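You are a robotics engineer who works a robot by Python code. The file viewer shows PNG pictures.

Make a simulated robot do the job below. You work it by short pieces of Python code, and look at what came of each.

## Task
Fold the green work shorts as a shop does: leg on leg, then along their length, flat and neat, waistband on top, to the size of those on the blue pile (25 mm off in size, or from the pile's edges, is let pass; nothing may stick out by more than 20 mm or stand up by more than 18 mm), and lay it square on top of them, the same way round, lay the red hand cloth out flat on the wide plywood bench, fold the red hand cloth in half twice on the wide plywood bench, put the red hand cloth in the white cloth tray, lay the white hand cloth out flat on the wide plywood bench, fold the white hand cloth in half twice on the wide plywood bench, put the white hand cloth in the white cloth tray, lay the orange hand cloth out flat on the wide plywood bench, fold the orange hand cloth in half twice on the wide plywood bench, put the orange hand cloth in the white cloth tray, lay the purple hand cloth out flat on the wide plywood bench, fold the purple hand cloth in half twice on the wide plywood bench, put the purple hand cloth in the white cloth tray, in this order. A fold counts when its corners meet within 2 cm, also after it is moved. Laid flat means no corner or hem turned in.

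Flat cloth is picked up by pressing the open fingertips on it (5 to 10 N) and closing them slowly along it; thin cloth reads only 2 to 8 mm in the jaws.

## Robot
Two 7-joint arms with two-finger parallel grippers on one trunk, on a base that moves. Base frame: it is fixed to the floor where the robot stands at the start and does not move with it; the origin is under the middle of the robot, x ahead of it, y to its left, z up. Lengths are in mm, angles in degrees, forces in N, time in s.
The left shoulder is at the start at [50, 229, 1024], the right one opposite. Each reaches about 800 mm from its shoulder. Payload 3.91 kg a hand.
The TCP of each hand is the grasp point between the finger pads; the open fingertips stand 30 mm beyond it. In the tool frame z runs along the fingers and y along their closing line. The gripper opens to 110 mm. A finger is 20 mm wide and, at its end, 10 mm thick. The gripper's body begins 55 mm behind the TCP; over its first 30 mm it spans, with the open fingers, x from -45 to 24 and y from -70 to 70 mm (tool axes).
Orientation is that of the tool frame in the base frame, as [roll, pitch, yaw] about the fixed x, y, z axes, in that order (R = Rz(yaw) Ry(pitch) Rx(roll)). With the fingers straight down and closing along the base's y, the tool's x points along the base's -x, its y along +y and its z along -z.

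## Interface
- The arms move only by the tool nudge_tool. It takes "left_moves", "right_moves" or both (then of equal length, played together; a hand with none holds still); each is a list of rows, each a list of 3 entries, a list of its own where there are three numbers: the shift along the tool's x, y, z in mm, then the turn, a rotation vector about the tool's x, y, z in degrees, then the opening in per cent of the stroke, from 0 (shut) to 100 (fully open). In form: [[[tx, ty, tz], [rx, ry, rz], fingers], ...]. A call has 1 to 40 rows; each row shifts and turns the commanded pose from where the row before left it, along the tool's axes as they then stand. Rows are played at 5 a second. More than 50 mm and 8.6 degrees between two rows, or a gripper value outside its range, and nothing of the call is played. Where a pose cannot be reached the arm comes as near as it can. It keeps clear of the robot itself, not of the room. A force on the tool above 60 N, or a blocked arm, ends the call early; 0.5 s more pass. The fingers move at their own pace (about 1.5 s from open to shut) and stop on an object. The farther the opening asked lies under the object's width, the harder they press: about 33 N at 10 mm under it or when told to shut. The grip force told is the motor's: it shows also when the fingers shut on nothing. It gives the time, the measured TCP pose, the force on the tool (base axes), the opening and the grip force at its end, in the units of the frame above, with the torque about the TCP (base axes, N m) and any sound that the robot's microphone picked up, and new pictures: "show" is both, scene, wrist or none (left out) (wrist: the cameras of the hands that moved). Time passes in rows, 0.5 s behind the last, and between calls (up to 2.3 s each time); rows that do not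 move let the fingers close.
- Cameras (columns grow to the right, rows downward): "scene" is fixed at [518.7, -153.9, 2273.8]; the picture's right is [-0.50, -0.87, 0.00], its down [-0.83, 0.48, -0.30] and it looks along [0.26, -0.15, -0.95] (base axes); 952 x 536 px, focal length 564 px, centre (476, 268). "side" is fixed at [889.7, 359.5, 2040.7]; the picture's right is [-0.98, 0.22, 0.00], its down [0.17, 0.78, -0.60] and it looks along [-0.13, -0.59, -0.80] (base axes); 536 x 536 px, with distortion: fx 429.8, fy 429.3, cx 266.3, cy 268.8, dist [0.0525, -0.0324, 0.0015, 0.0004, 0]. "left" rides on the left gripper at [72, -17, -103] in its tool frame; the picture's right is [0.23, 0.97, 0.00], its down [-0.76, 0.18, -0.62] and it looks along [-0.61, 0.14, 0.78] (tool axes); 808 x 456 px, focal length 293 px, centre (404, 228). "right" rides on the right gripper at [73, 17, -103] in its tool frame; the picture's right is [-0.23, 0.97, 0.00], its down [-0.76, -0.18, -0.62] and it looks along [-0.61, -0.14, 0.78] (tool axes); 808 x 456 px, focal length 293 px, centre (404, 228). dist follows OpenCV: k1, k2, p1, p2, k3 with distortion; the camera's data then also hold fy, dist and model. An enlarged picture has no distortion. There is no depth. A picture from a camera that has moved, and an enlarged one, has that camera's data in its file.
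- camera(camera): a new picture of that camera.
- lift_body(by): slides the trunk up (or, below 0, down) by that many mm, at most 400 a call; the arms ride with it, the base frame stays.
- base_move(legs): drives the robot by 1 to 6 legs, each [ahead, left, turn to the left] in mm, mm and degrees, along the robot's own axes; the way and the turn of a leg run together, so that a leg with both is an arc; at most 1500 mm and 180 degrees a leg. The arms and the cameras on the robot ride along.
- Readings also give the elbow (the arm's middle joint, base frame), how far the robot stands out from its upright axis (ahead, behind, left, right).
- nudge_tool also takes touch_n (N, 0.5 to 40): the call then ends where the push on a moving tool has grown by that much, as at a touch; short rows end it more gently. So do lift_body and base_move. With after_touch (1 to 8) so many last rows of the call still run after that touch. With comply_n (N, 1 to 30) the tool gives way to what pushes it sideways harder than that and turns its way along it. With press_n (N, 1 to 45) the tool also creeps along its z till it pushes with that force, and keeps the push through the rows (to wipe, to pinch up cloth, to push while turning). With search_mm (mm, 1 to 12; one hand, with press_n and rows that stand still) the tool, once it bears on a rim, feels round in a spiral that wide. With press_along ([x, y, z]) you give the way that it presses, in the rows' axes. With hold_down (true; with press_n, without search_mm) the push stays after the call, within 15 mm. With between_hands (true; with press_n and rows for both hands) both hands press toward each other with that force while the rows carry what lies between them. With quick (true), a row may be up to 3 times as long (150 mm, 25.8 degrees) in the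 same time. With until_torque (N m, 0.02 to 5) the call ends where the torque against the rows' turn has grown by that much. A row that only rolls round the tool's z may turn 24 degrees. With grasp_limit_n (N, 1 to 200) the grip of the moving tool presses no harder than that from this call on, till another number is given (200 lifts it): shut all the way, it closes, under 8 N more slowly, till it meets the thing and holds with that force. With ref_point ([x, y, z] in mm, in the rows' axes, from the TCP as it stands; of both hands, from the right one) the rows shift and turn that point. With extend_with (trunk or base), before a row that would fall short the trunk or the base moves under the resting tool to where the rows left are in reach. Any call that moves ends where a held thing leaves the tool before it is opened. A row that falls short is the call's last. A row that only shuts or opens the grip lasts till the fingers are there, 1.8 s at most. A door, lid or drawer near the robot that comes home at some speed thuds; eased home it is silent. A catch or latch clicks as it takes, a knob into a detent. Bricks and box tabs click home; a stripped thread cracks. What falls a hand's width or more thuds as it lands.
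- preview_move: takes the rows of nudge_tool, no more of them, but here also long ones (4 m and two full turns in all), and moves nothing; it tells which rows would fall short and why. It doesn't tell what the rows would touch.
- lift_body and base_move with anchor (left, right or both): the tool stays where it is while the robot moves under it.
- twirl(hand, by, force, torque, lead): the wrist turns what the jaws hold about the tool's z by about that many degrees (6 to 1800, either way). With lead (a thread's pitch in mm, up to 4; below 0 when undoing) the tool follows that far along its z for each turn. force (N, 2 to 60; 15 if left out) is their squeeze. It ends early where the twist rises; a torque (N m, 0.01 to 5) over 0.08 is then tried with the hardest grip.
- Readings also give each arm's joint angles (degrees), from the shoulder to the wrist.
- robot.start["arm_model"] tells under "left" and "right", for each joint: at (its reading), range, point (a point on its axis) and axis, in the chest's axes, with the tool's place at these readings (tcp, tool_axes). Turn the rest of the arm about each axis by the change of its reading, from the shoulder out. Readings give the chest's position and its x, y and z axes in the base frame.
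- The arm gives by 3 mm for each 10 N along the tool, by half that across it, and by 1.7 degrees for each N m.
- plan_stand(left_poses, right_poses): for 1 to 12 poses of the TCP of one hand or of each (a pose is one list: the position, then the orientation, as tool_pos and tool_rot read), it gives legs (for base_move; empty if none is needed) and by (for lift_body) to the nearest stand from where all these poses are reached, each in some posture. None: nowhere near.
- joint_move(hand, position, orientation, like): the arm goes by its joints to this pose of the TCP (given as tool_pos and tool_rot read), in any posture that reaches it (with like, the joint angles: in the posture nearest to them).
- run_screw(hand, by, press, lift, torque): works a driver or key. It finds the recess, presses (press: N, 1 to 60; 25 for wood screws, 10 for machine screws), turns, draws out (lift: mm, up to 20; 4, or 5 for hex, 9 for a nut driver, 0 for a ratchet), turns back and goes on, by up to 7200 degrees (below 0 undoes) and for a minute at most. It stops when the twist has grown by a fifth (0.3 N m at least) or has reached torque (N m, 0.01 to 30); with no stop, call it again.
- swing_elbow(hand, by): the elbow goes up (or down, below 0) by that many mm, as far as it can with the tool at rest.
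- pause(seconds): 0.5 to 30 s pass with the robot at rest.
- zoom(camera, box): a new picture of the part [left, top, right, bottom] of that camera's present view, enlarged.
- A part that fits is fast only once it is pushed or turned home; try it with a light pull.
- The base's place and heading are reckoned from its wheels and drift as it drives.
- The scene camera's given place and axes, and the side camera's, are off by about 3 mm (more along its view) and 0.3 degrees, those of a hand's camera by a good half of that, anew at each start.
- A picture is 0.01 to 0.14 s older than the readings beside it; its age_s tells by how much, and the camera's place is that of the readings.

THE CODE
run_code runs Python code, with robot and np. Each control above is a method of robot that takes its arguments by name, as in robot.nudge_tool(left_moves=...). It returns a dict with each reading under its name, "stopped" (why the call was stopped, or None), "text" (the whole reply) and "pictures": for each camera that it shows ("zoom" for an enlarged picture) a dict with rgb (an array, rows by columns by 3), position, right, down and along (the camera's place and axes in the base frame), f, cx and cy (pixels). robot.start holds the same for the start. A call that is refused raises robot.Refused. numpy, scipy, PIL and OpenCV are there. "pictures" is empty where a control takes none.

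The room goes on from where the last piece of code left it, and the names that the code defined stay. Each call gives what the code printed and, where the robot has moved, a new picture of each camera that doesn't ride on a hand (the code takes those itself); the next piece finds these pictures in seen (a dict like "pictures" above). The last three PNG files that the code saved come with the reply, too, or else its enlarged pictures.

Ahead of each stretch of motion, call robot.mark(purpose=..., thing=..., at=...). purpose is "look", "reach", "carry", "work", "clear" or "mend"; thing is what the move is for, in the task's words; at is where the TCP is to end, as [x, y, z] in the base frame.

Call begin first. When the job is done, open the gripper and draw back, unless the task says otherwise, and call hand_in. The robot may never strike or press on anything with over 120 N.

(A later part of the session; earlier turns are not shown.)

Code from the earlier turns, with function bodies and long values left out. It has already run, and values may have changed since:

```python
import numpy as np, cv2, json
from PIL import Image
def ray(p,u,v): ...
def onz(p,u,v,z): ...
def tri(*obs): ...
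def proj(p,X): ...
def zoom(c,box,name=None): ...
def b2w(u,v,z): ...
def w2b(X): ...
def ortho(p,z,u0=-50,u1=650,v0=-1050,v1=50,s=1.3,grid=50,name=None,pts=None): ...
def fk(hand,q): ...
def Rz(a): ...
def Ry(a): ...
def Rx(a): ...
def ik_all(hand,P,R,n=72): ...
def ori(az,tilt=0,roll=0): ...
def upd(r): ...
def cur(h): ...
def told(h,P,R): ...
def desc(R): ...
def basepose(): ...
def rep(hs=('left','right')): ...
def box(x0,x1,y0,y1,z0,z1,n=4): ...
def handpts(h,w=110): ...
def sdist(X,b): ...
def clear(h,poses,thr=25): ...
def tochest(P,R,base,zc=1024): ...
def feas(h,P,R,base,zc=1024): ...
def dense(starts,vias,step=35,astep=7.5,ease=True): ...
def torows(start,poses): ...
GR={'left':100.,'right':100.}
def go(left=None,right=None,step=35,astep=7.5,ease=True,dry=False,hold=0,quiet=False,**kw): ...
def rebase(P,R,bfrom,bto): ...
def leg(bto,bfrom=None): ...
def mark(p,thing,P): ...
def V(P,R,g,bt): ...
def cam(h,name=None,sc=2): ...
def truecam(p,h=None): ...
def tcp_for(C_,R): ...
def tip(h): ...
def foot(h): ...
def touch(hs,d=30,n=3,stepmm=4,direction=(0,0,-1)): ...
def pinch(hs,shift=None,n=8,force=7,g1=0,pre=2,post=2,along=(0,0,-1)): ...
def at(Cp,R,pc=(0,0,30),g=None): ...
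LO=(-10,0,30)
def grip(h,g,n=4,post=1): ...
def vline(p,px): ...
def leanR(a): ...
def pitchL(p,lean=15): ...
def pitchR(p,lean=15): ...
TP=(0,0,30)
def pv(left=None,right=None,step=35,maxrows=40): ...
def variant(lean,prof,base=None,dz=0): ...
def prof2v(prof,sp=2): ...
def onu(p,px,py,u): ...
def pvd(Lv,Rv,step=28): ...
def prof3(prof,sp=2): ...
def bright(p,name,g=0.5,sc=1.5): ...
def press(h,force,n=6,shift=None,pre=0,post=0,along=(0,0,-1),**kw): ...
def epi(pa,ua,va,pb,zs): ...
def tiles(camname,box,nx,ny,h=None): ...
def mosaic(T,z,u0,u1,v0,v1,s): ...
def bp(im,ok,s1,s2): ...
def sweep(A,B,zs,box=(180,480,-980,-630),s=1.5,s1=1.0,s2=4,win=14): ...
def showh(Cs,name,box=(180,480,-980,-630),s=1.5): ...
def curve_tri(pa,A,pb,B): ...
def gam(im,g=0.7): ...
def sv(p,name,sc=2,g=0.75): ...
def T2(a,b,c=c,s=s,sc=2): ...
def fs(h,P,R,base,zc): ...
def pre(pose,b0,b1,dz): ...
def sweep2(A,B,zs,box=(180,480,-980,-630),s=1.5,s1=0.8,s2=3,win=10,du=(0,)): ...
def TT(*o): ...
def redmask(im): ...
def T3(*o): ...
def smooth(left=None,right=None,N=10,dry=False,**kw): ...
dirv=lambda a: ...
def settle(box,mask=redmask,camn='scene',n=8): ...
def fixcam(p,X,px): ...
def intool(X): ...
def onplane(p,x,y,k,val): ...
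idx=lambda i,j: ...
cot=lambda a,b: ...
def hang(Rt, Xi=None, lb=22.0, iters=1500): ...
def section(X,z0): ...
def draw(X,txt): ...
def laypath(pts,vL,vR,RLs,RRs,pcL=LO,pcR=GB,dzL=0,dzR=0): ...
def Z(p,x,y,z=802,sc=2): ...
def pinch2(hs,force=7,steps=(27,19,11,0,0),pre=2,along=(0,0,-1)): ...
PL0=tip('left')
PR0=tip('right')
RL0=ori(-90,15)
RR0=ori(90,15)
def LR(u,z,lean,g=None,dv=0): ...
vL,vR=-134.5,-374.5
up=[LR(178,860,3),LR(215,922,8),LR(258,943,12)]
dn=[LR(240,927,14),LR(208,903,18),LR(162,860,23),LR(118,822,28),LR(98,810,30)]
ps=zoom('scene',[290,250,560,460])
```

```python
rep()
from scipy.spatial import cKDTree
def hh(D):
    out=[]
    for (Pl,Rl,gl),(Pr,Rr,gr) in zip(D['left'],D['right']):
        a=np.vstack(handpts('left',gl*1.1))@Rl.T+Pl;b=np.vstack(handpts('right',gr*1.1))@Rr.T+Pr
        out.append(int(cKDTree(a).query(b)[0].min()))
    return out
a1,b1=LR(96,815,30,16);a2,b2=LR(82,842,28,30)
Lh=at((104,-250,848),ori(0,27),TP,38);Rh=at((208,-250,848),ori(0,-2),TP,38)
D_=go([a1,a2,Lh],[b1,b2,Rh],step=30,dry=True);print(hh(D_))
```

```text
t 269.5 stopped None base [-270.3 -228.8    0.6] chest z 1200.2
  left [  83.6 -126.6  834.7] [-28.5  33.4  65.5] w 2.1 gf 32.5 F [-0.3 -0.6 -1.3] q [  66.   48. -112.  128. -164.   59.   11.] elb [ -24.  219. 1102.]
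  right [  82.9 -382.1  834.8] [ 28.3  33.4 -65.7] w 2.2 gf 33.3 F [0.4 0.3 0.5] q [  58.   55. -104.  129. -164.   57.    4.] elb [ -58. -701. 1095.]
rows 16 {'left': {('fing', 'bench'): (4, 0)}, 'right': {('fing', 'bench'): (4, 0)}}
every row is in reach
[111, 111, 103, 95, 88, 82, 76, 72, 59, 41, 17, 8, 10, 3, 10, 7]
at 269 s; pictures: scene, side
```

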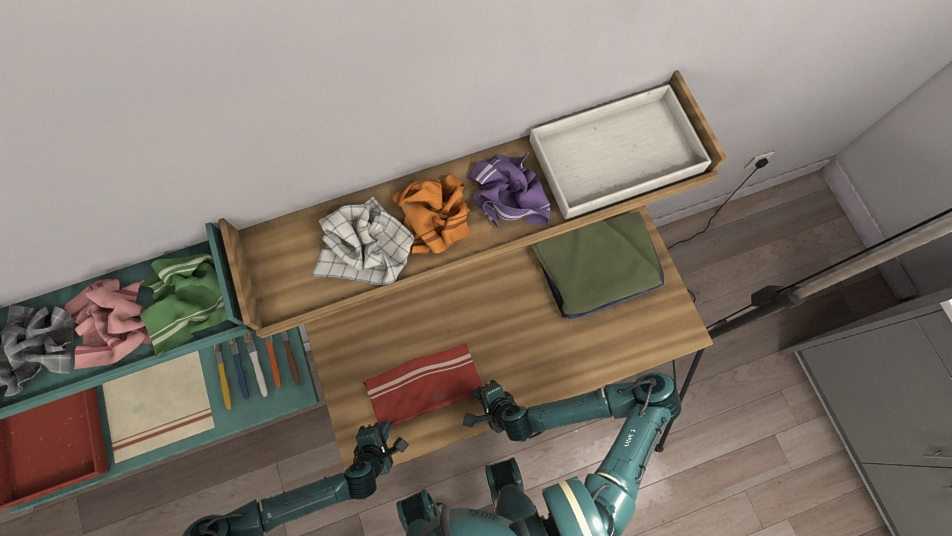

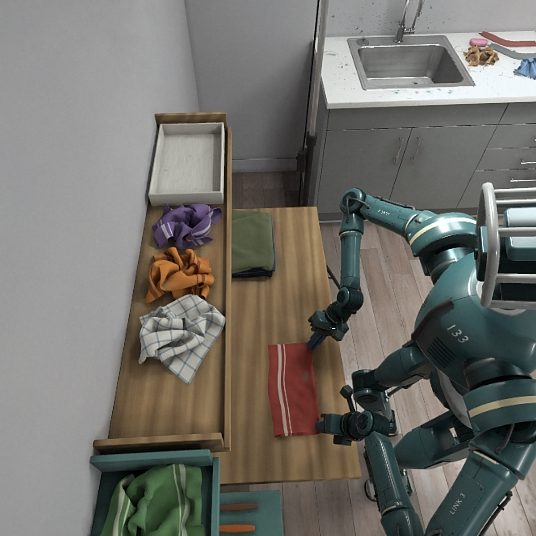

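```python
def F2(v,z,lean,tL,tR,uL=104,uR=208,g=None,pc=TP):
    return at((uL,v,z),Rx(-lean)@ori(0,tL),pc,g),at((uR,v,z),Rx(-lean)@ori(0,tR),pc,g)
print(desc(Rx(-20)@ori(0,0)), (Rx(-20)@ori(0,0))[:,2])
b_=basepose()
for tL,tR in[(32,-8),(35,-10),(30,-15),(38,-10),(25,-20)]:
    a,b=F2(-250,803,0,tL,tR,g=38)
    print(tL,tR,hh({'left':[a],'right':[b]}))
    for v,z,ln in[(-250,803,0),(-320,943,10),(-165,810,25),(-335,810,-25)]:
        a,b=F2(v,z,ln,tL,tR,g=38)
        print('   ',v,z,ln,'L',feas('left',a[0],a[1],b_,1200),'\n          R',feas('right',b[0],b[1],b_,1200))
```

```text
[-90.  20. -90.] [ 0.  -0.3 -0.9]
32 -8 [28]
    -250 803 0 L d=388 margin 29 sw 90 q [  71.    7. -115.  108.   32.  -85.  -64.] elbow [  67.   22. 1091.] n=31 
          R d=532 margin 32 sw 90 q [  73.   10.  -98.   66.   86.  -78. -122.] elbow [  77. -488. 1109.] n=29
    -320 943 10 L d=364 margin 24 sw 90 q [ 84.   2. -99. 114.  47. -89. -62.] elbow [  86.   -6. 1162.] n=28 
          R d=490 margin 29 sw 110 q [  99.   17. -111.   81.  -76.   86.   61.] elbow [  82. -525. 1240.] n=18
    -165 810 25 L d=317 margin 55 sw 70 q [ 39.  44. -85. 125.  10. -60. -82.] elbow [ -75.  205. 1019.] n=15 
          R NO d=627
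    -335 810 -25 L d=514 margin 4 sw 60 q [  50.  -19.  -97.   73.   20. -110.  -97.] elbow [  -4. -115. 1013.] n=13 
          R d=496 margin 52 sw 90 q [ 68.  36. -92.  79. -79.  62.  34.] elbow [  28. -620. 1101.] n=31
35 -10 [42]
    -250 803 0 L d=387 margin 28 sw 90 q [  70.    6. -116.  109.   29.  -87.  -62.] elbow [  66.   18. 1087.] n=31 
          R d=539 margin 31 sw 90 q [  73.    9.  -98.   64.   88.  -79. -124.] elbow [  78. -483. 1108.] n=29
    -320 943 10 L d=360 margin 23 sw 90 q [  83.    1. -101.  115.   44.  -91.  -60.] elbow [  85.  -10. 1158.] n=31 
          R d=497 margin 27 sw 110 q [  99.   16. -111.   78.  -74.   87.   60.] elbow [  84. -522. 1238.] n=18
    -165 810 25 L d=315 margin 54 sw 70 q [ 39.  44. -88. 125.   4. -61. -78.] elbow [ -75.  204. 1017.] n=15 
          R NO d=632
    -335 810 -25 L d=511 margin 4 sw 60 q [  49.  -18.  -98.   74.   16. -110.  -97.] elbow [  -6. -113. 1009.] n=13 
          R d=503 margin 50 sw 90 q [ 68.  35. -91.  77. -77.  65.  33.] elbow [  31. -614. 1101.] n=29
30 -15 [40]
    -250 803 0 L d=390 margin 30 sw 90 q [  71.    7. -114.  108.   34.  -84.  -65.] elbow [  68.   24. 1093.] n=32 
          R d=556 margin 29 sw 90 q [  73.    6.  -97.   56.   93.  -82. -129.] elbow [  78. -467. 1106.] n=30
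    -320 943 10 L d=366 margin 25 sw 90 q [ 84.   2. -99. 114.  49. -88. -63.] elbow [  86.   -3. 1164.] n=28 
          R d=515 margin 26 sw 120 q [ 103.   12. -121.   73.  118.  -85. -126.] elbow [  84. -499. 1257.] n=18
    -165 810 25 L d=318 margin 55 sw 70 q [ 39.  45. -84. 125.  14. -59. -85.] elbow [ -75.  206. 1020.] n=15 
          R NO d=646
    -335 810 -25 L d=517 margin 4 sw 60 q [  50.  -19.  -96.   72.   22. -110.  -98.] elbow [  -3. -117. 1015.] n=11 
          R d=522 margin 45 sw 90 q [ 69.  31. -91.  70. -73.  70.  28.] elbow [  40. -599. 1099.] n=27
38 -10 [51]
    -250 803 0 L d=386 margin 26 sw 90 q [  70.    5. -118.  109.   25.  -89.  -60.] elbow [  65.   14. 1084.] n=31 
          R d=539 margin 31 sw 90 q [  73.    9.  -98.   64.   88.  -79. -124.] elbow [  78. -483. 1108.] n=29
    -320 943 10 L d=358 margin 21 sw 90 q [  82.    0. -102.  116.   40.  -93.  -59.] elbow [  84.  -15. 1155.] n=30 
          R d=497 margin 27 sw 110 q [  99.   16. -111.   78.  -74.   87.   60.] elbow [  84. -522. 1238.] n=18
    -165 810 25 L d=315 margin 53 sw 40 q [   7.   35.  -54.  125.    0.  -62. -105.] elbow [-181.  168.  941.] n=15 
          R NO d=632
    -335 810 -25 L d=508 margin 5 sw 30 q [  30.  -18.  -81.   75.  -17. -110. -116.] elbow [ -76. -111.  950.] n=13 
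          R d=503 margin 50 sw 90 q [ 68.  35. -91.  77. -77.  65.  33.] elbow [  31. -614. 1101.] n=29
25 -20 [38]
    -250 803 0 L d=395 margin 31 sw 90 q [  72.    8. -112.  107.   40.  -81.  -69.] elbow [  69.   29. 1097.] n=32 
          R d=574 margin 25 sw 90 q [  72.    3.  -97.   47.   97.  -86. -135.] elbow [  77. -448. 1103.] n=30
    -320 943 10 L d=374 margin 26 sw 90 q [ 85.   4. -97. 112.  55. -85. -67.] elbow [  86.    4. 1168.] n=28 
          R d=532 margin 25 sw 120 q [ 101.   10. -121.   66.  -58.   89.   50.] elbow [  87. -489. 1247.] n=16
    -165 810 25 L d=324 margin 56 sw 70 q [ 40.  45. -81. 123.  24. -59. -91.] elbow [ -73.  206. 1022.] n=25 
          R NO d=660
    -335 810 -25 L d=524 margin 3 sw 60 q [  51.  -20.  -94.   69.   26. -110.  -98.] elbow [   0. -120. 1021.] n=10 
          R d=541 margin 43 sw 100 q [  74.   27. -103.   63.  -60.   71.   22.] elbow [  57. -578. 1119.] n=29
at 269 s; pictures: none, as the robot has not moved
```

```python
tL,tR=36,-8
Lh,Rh=F2(-250,850,0,tL,tR,uL=100,uR=210,g=38)
a3=at((80,-175,858),ori(-12,35,28),TP,38);b3=at((160,-315,862),ori(12,10,-25),TP,38)
D_=go([a1,a2,a3,Lh],[b1,b2,b3,Rh],step=32,dry=True);print(hh(D_))
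```

```text
rows 17 {'left': {('fing', 'bench'): (4, 0)}, 'right': {('fing', 'bench'): (4, 0)}}
every row is in reach
[111, 111, 104, 96, 91, 89, 88, 64, 47, 44, 41, 30, 23, 34, 32, 41, 46]
at 269 s; pictures: scene, side
```

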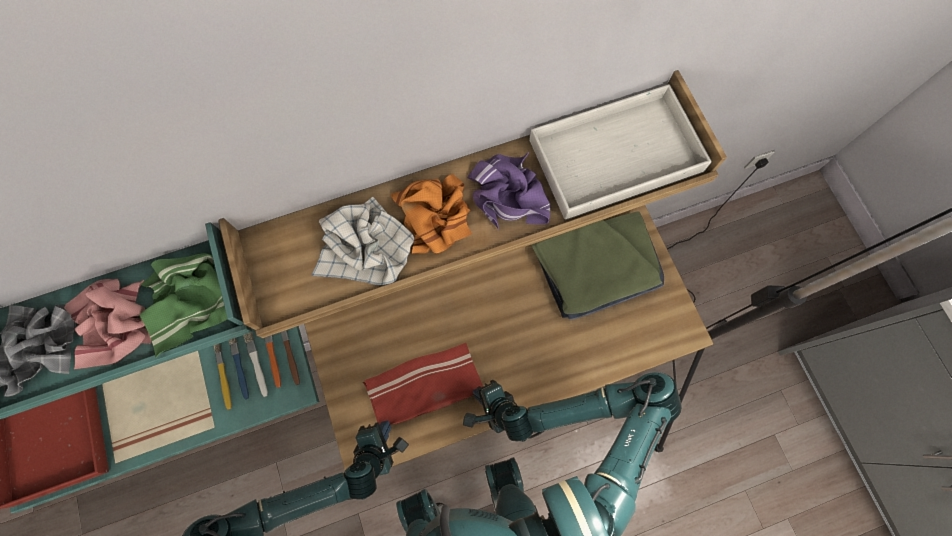

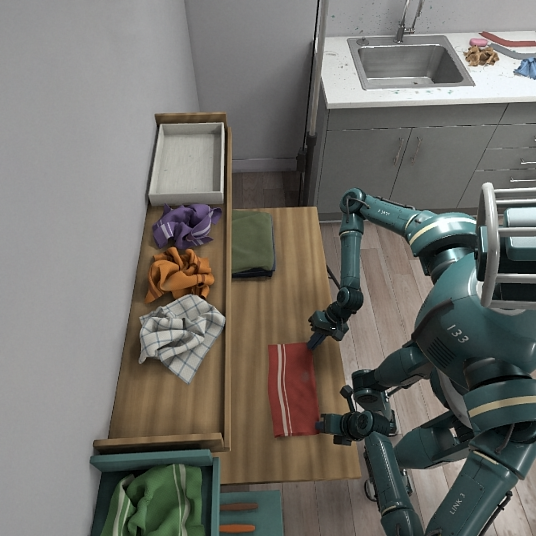

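```python
mark('clear','red hand cloth',a2[0])
go([a1,a2],[b1,b2],step=[2.5,14],quiet=True)
mark('reach','red hand cloth',Lh[0])
go([a3,Lh],[b3,Rh],step=32)
pl=cam('left','l.png');pr=cam('right','r.png')
ps=zoom('scene',[290,250,560,460]);ortho(ps,803,-20,360,-450,-30,2.2,20,'o.png');
```

```text
{"left joints allow a turn about the tool's z of": [210.0, -220.0], "right joints allow a turn about the tool's z of": [230.0, -200.0]}
{"left joints allow a turn about the tool's z of": [240.0, -70.0], "right joints allow a turn about the tool's z of": [120.0, -230.0]}
t 275.0 stopped None base [-270.4 -228.8    0.6] chest z 1201.0
  left [  82.8 -250.4  874.2] [ 0.4 35.8  0.3] w 42.4 gf 0.1 F [-0.6 -0.8 -0.8] q [  56.   14.  -96.  117. -162.  100.  100.] elb [  27.   60. 1027.]
  right [ 213.5 -249.8  880.3] [-179.9    8.2 -180. ] w 42.7 gf 0.1 F [ 0.   0.  -0.1] q [  66.    9.  -77.   69. -109.   94.   58.] elb [  64. -483. 1078.]
at 275 s; pictures: scene, side, l.png, r.png, o.png
```

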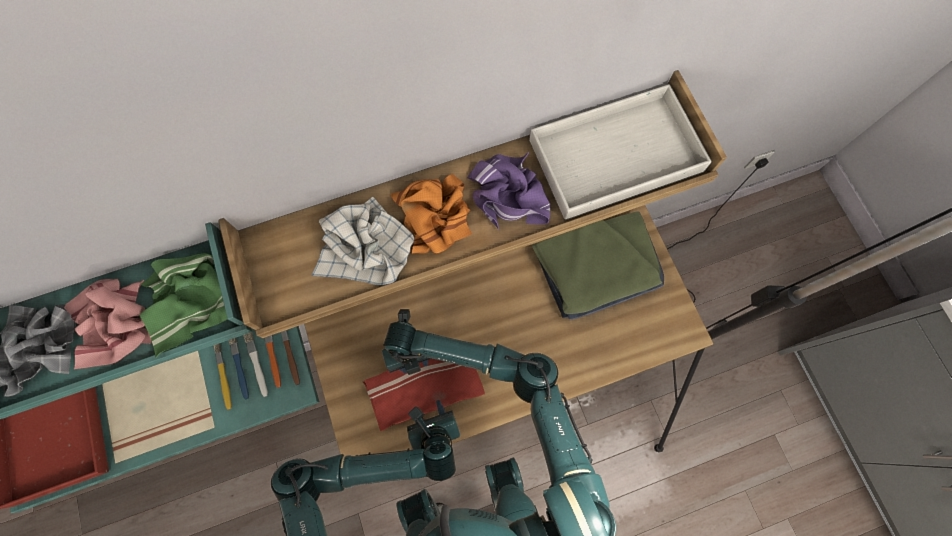

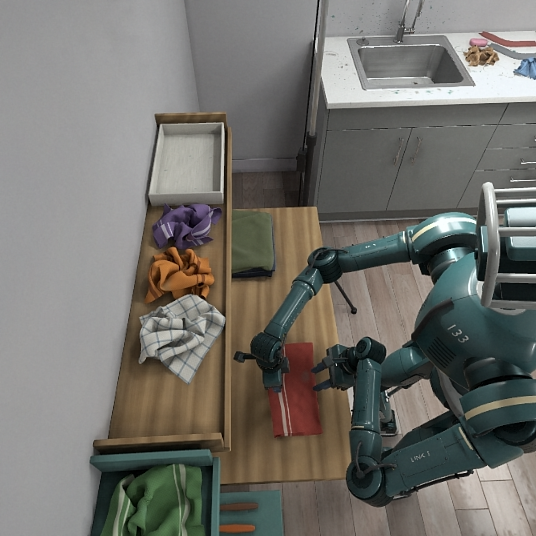

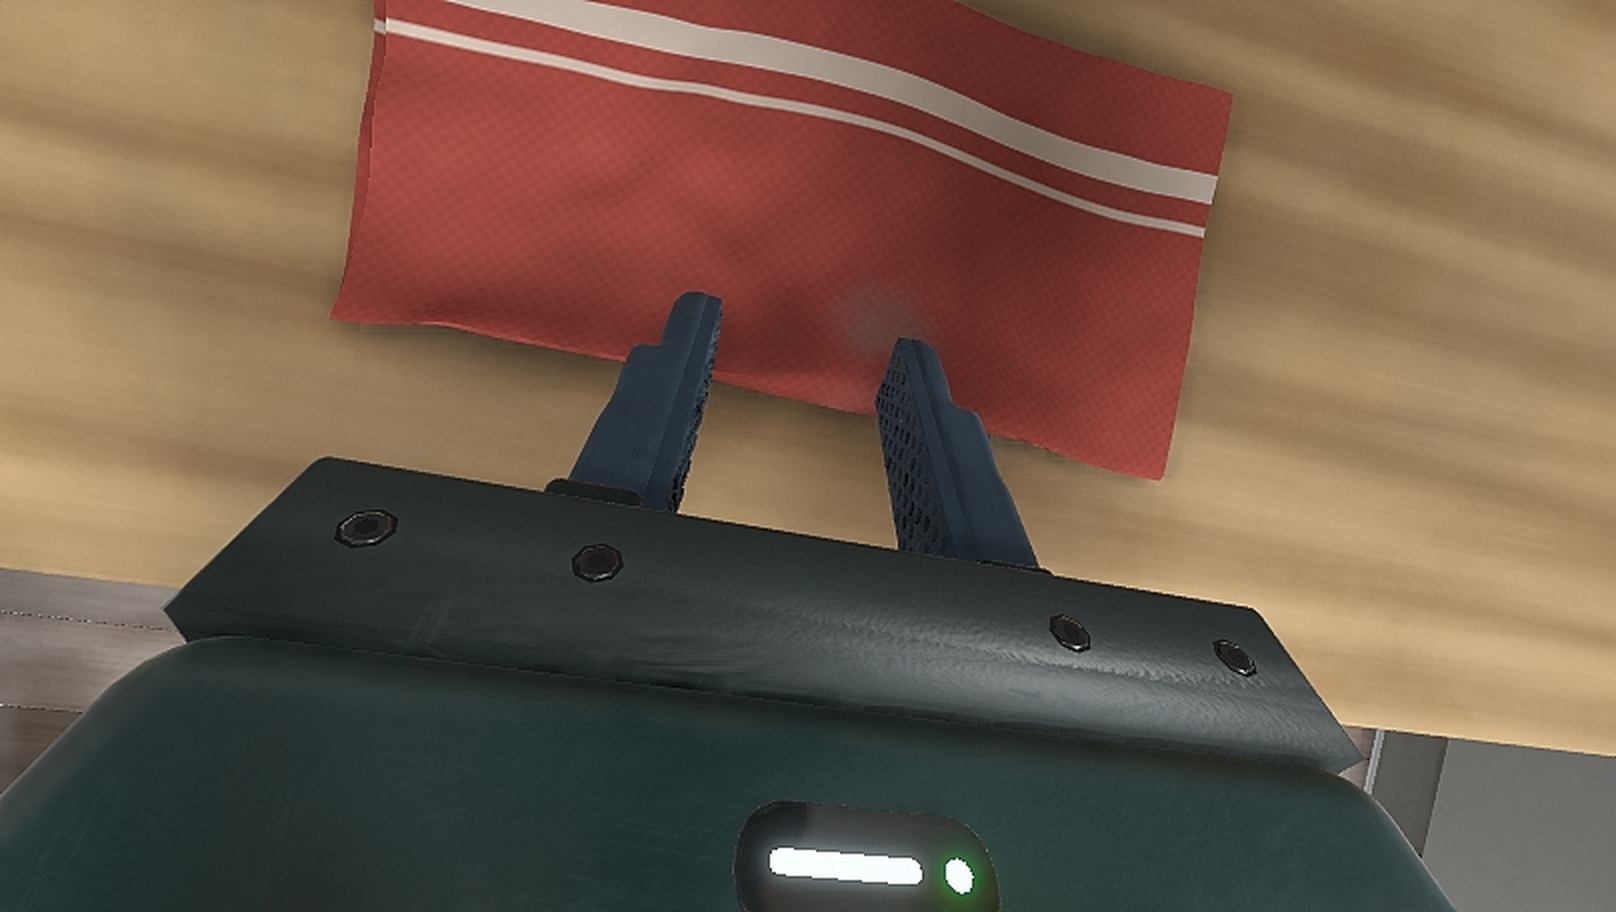

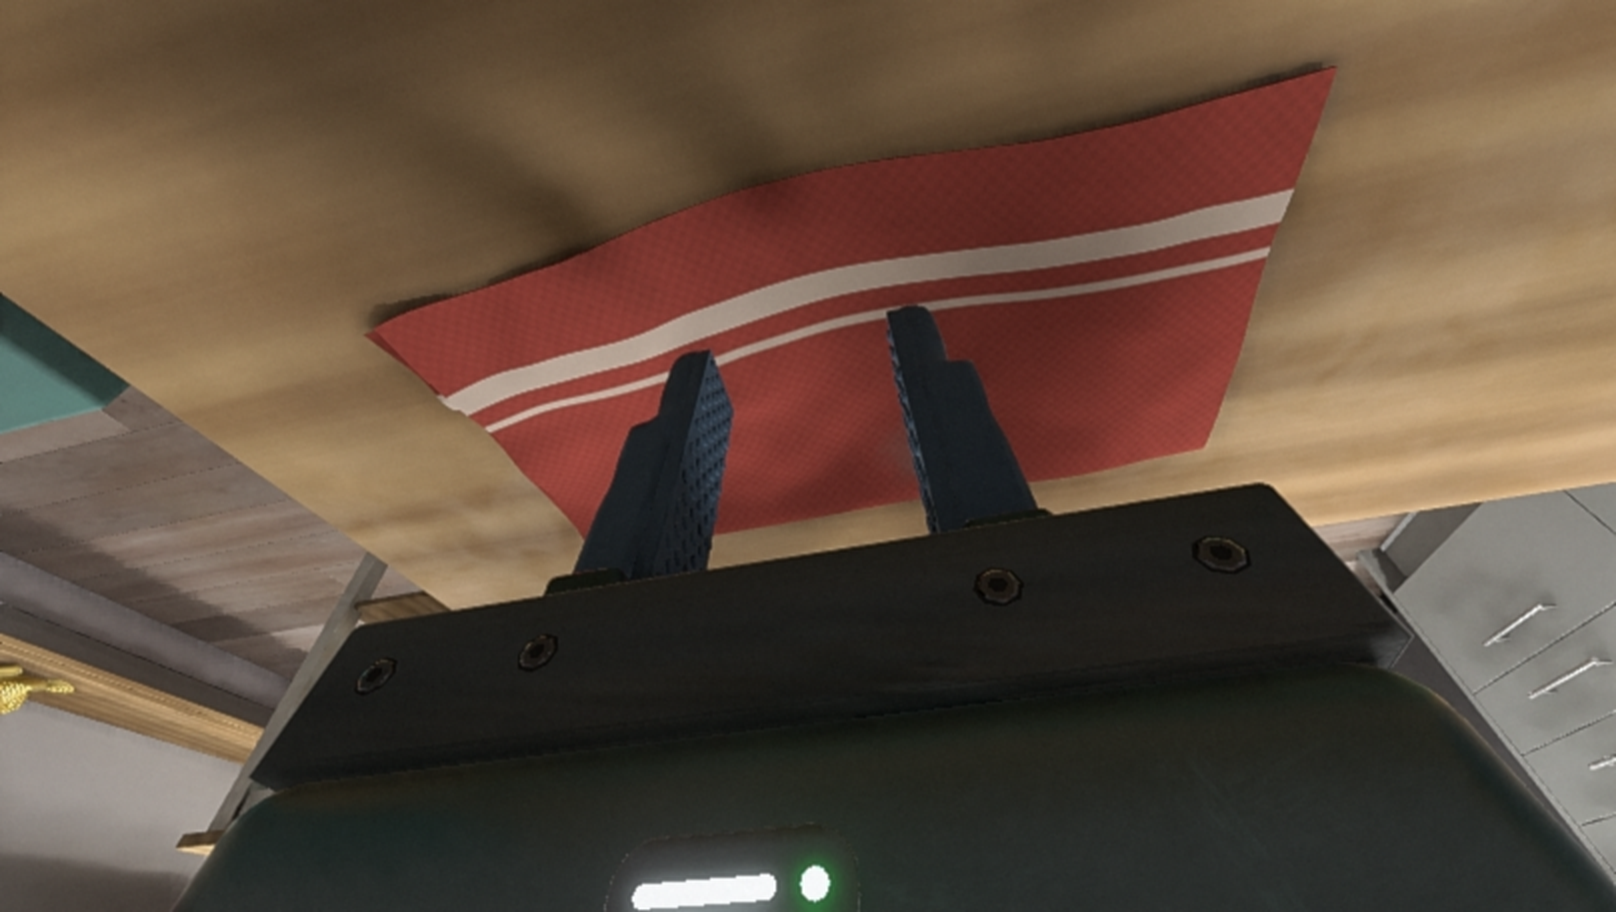

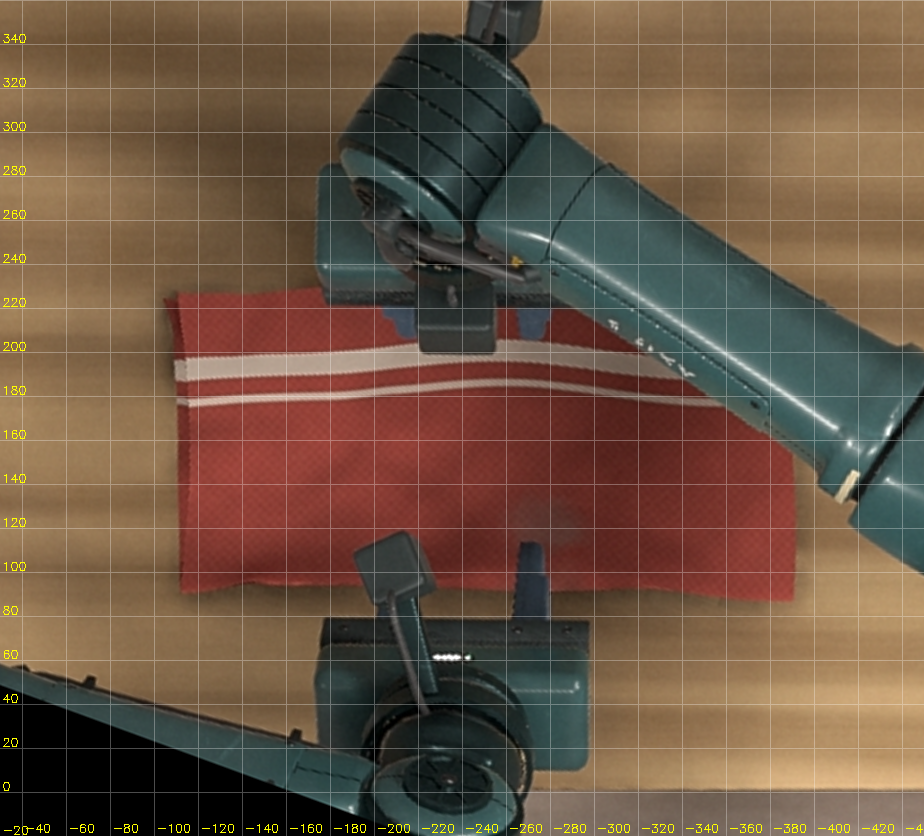

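```python
tl=truecam(pl,'left');tr=truecam(pr,'right')
print('L cam',[Z(tl,*q,803) for q in[(331,319),(1161,480),(1232,95),(375,22),(386,26),(1204,233),(790,398)]])
print('R cam',[Z(tr,*q,803) for q in[(366,333),(374,327),(1336,68),(1206,446),(830,170),(488,429),(1269,250)]])
z1=zoom('right',[560,10,700,90],'z1.png');z1['rgb']=gam(z1['rgb'],0.6) if False else z1['rgb']
im=np.array(Image.open('z1.png'));Image.fromarray((255*(im/255.)**0.6).astype(np.uint8)).save('z1.png')
z2=zoom('right',[160,120,300,200],'z2.png')
z3=zoom('right',[300,50,560,150],'z3.png')
```

```text
L cam [array([  87.8, -110.6,  803. ]), array([  89.1, -392.4,  803. ]), array([ 229.6, -387.9,  803. ]), array([ 176.7, -109.5,  803. ]), array([ 176.4, -112.6,  803. ]), array([ 179.9, -388.5,  803. ]), array([  91.8, -251.8,  803. ])]
R cam [array([ 219.9, -101.7,  803. ]), array([ 221.3, -105.9,  803. ]), array([ 229. , -394.3,  803. ]), array([  85.6, -398.5,  803. ]), array([ 234.8, -263.8,  803. ]), array([ 170.6, -113.7,  803. ]), array([ 178.3, -394.4,  803. ])]
at 275 s; pictures: z1.png, z2.png, z3.png
```

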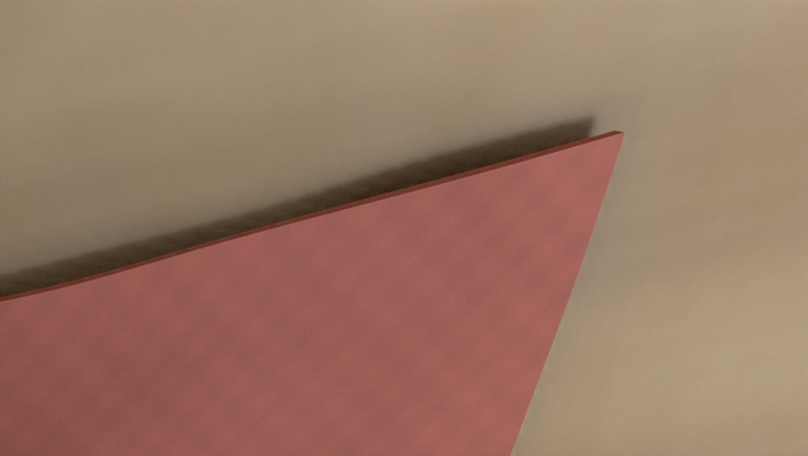

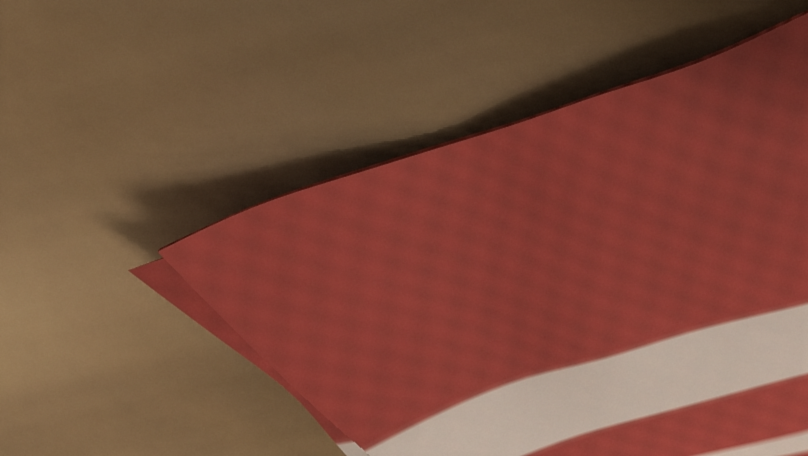

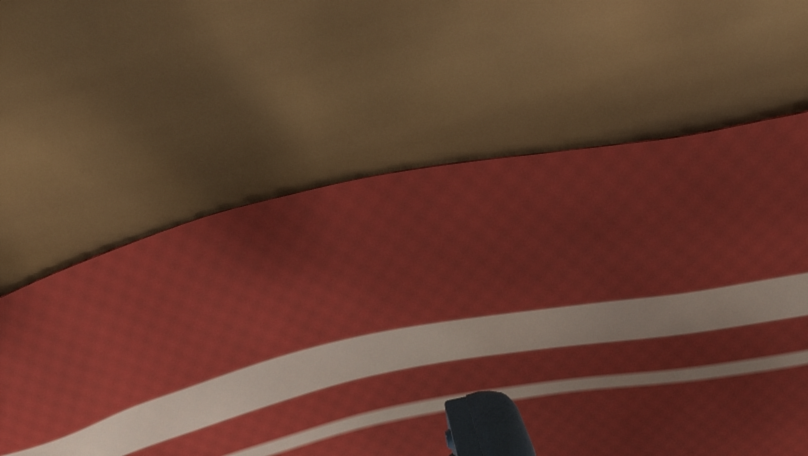

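```python
def pinch2(hs,force=7,steps=(27,19,11,0,0),pre=2,along=(0,0,-1)):
    hs=[hs] if isinstance(hs,str) else hs
    kw={};pa=np.zeros(3)
    for h in hs:
        P_,R_=cur(h)
        kw[h+'_moves']=[[[0,0,0],[0,0,0],GR[h]]]*pre+[[[0,0,0],[0,0,0],g_] for g_ in steps]
        pa+=R_.T@np.array(along,float);GR[h]=steps[-1]
    pa=(pa/np.linalg.norm(pa)).round(4).tolist()
    r_=upd(robot.nudge_tool(press_n=force,press_along=pa,**kw))
    print({k:r_[k] for k in r_ if k not in robot.start and 'allow' not in k});rep(hs)
    for h in hs:
        P_,R_=cur(h);print(h,'LO',(P_+R_@LO).round(1),'tip',tip(h).round(1))
    return r_
L1=at((101,-251.5,806),ori(0,tL),LO,38);R1=at((215,-253,807),ori(0,tR),TP,38)
go([L1],[R1],step=18,quiet=True)
pinch2(['left','right'],steps=(29,20,12,0,0))
pl=cam('left','l.png');pr=cam('right','r.png')
```

```text
{"left joints allow a turn about the tool's z of": [320.0, -70.0], "right joints allow a turn about the tool's z of": [120.0, -220.0]}
{'left_mean force': [-0.88, -0.04, 6.56], 'right_mean force': [0.29, -0.21, 7.02]}
t 283.3 stopped None base [-270.3 -228.8    0.6] chest z 1200.5
  left [  94.8 -251.6  830.9] [-0.6 36.1 -0.5] w 4.3 gf 3.7 F [-0.9 -0.4  7.3] q [  59.   14. -105.  110. -161.   91.  105.] elb [  36.   55. 1038.]
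  right [ 217.6 -252.6  833.3] [179.5   7.7 179.3] w 4.8 gf 3.9 F [0.3 0.2 7.6] q [  63.    7.  -79.   63. -111.   88.   54.] elb [  58. -474. 1061.]
left LO [ 104.4 -251.8  800.8] tip [ 112.5 -251.8  806.7]
right LO [ 203.6 -252.6  804.9] tip [ 213.5 -252.6  803.6]
at 283 s; pictures: scene, side, l.png, r.png
```

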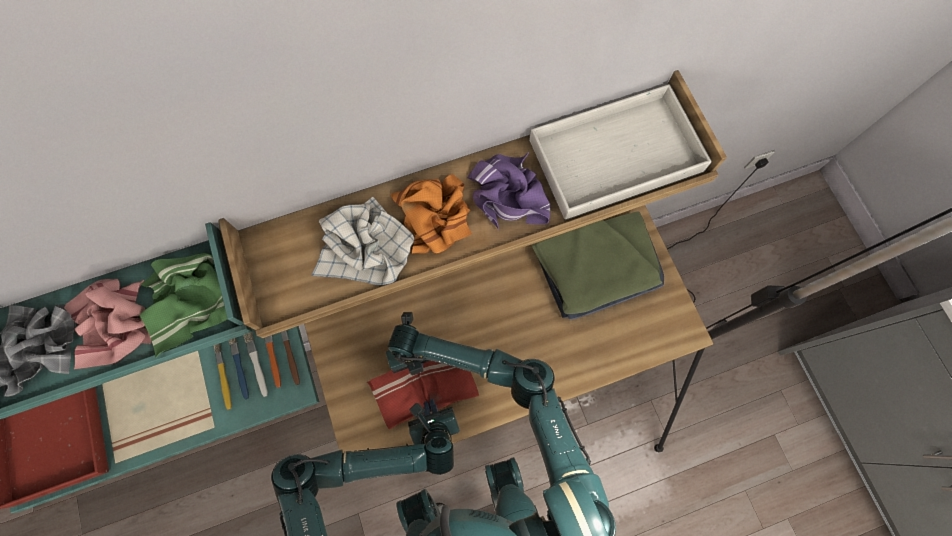

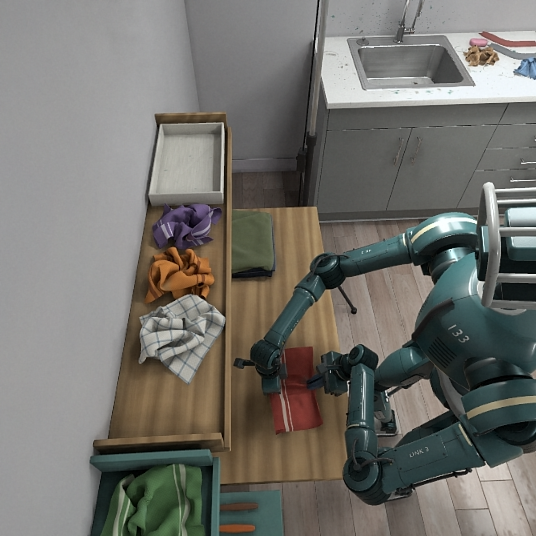

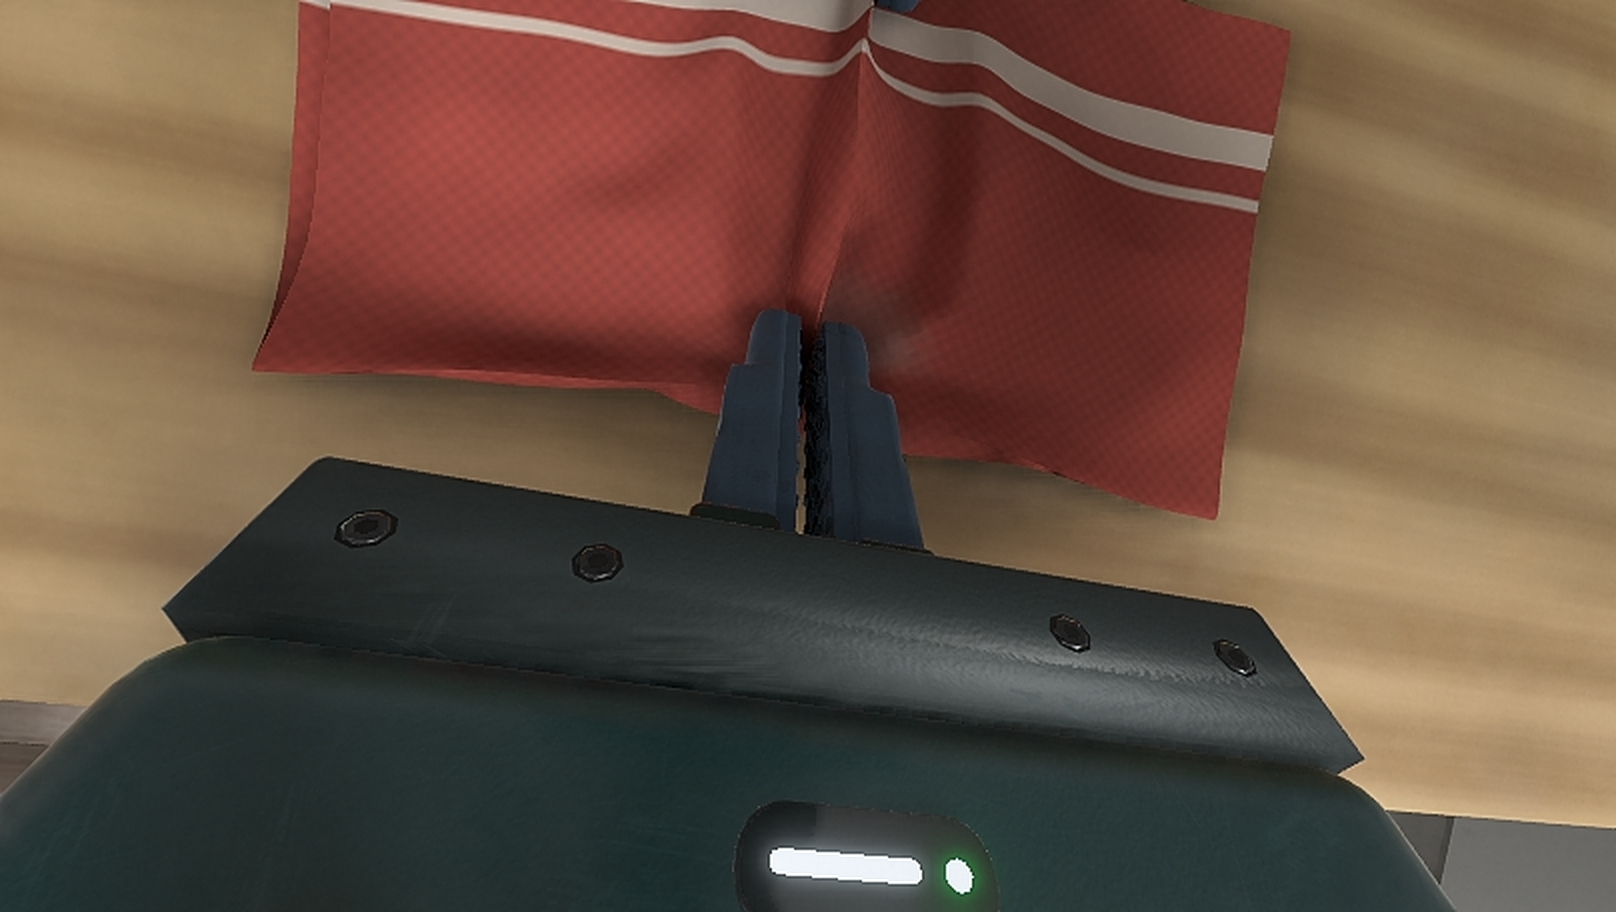

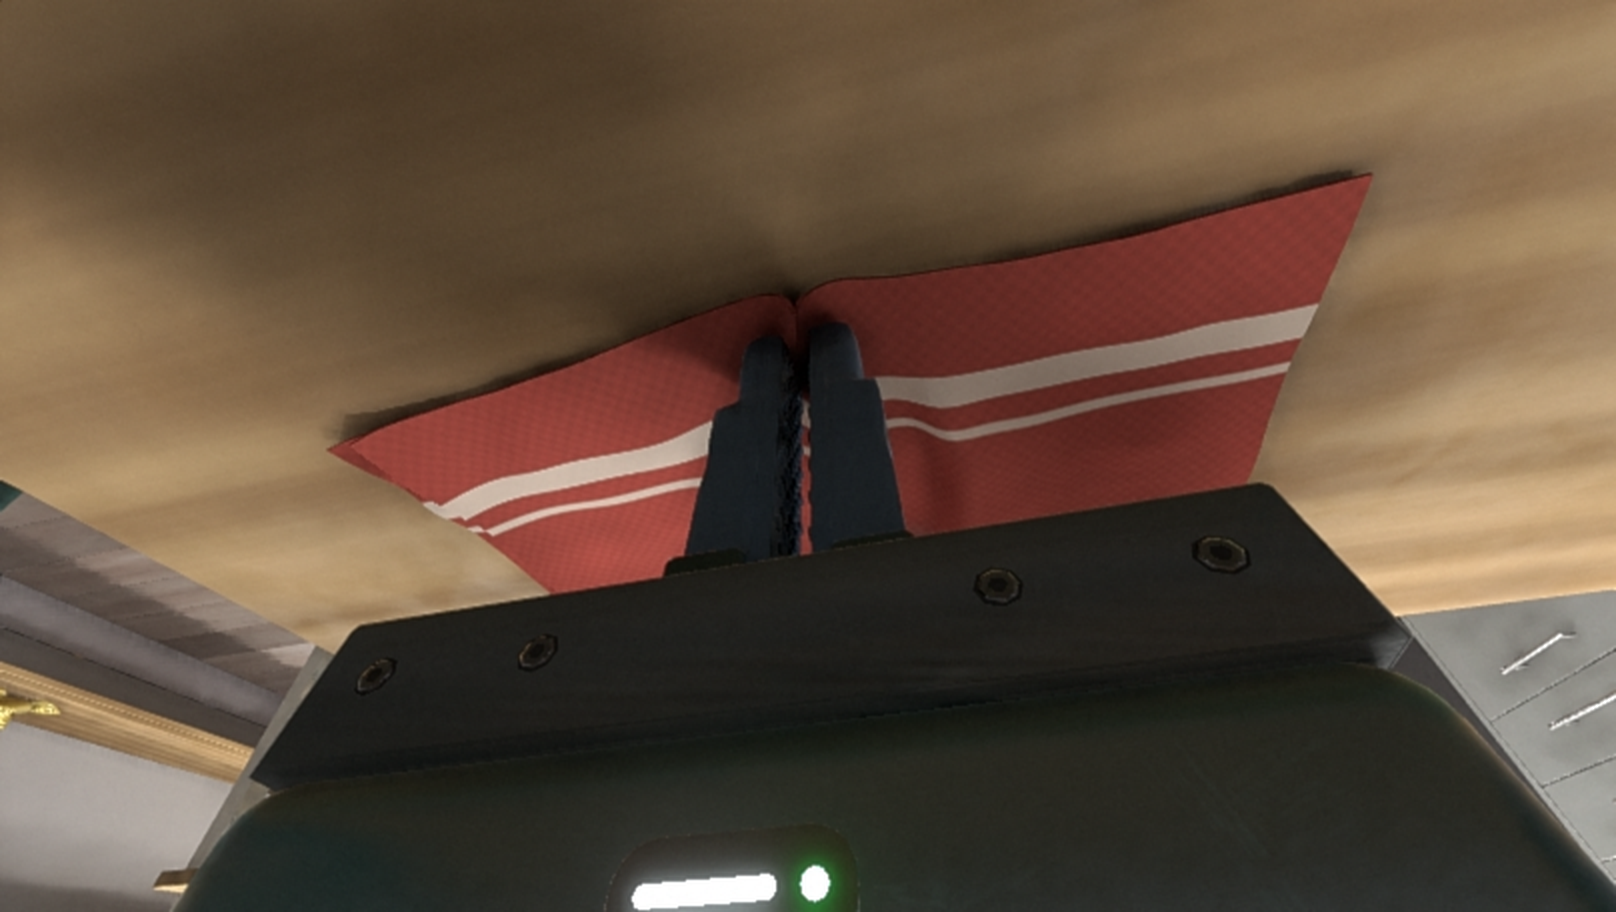

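```python
mark('work','red hand cloth',cur('left')[0])
z0=[[0,0,0],[0,0,0],0]
r_=upd(robot.nudge_tool(left_moves=[z0],right_moves=[z0]));rep()
pl=cam('left','l.png');pr=cam('right','r.png')
tl=truecam(pl,'left');tr=truecam(pr,'right')
print('L cam',[Z(tl,*q,803) for q in[(253,371),(1217,519),(1290,32),(299,3),(330,3),(1257,207)]])
print('R cam',[Z(tr,*q,803) for q in[(328,450),(350,441),(1372,175),(490,533),(1289,367)]])
```

```text
t 283.6 stopped None base [-270.3 -228.8    0.6] chest z 1200.5
  left [  94.8 -251.6  830.9] [-0.6 36.1 -0.5] w 4.3 gf 3.1 F [-0.9 -0.6  7.2] q [  59.   14. -105.  110. -161.   91.  105.] elb [  36.   55. 1038.]
  right [ 217.6 -252.6  833.3] [179.5   7.7 179.3] w 4.8 gf 3.9 F [0.  0.5 7.5] q [  63.    7.  -79.   63. -111.   88.   54.] elb [  58. -474. 1061.]
L cam [array([  83.5, -125.5,  803. ]), array([  90.3, -380.7,  803. ]), array([ 231. , -371.6,  803. ]), array([ 167.6, -123.2,  803. ]), array([ 169.4, -129.4,  803. ]), array([ 181. , -372.7,  803. ])]
R cam [array([ 214. , -108.8,  803. ]), array([ 215.5, -117.6,  803. ]), array([ 229.4, -377.7,  803. ]), array([ 166.5, -129.5,  803. ]), array([ 177.4, -378.9,  803. ])]
at 284 s; pictures: scene, side, l.png, r.png
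```

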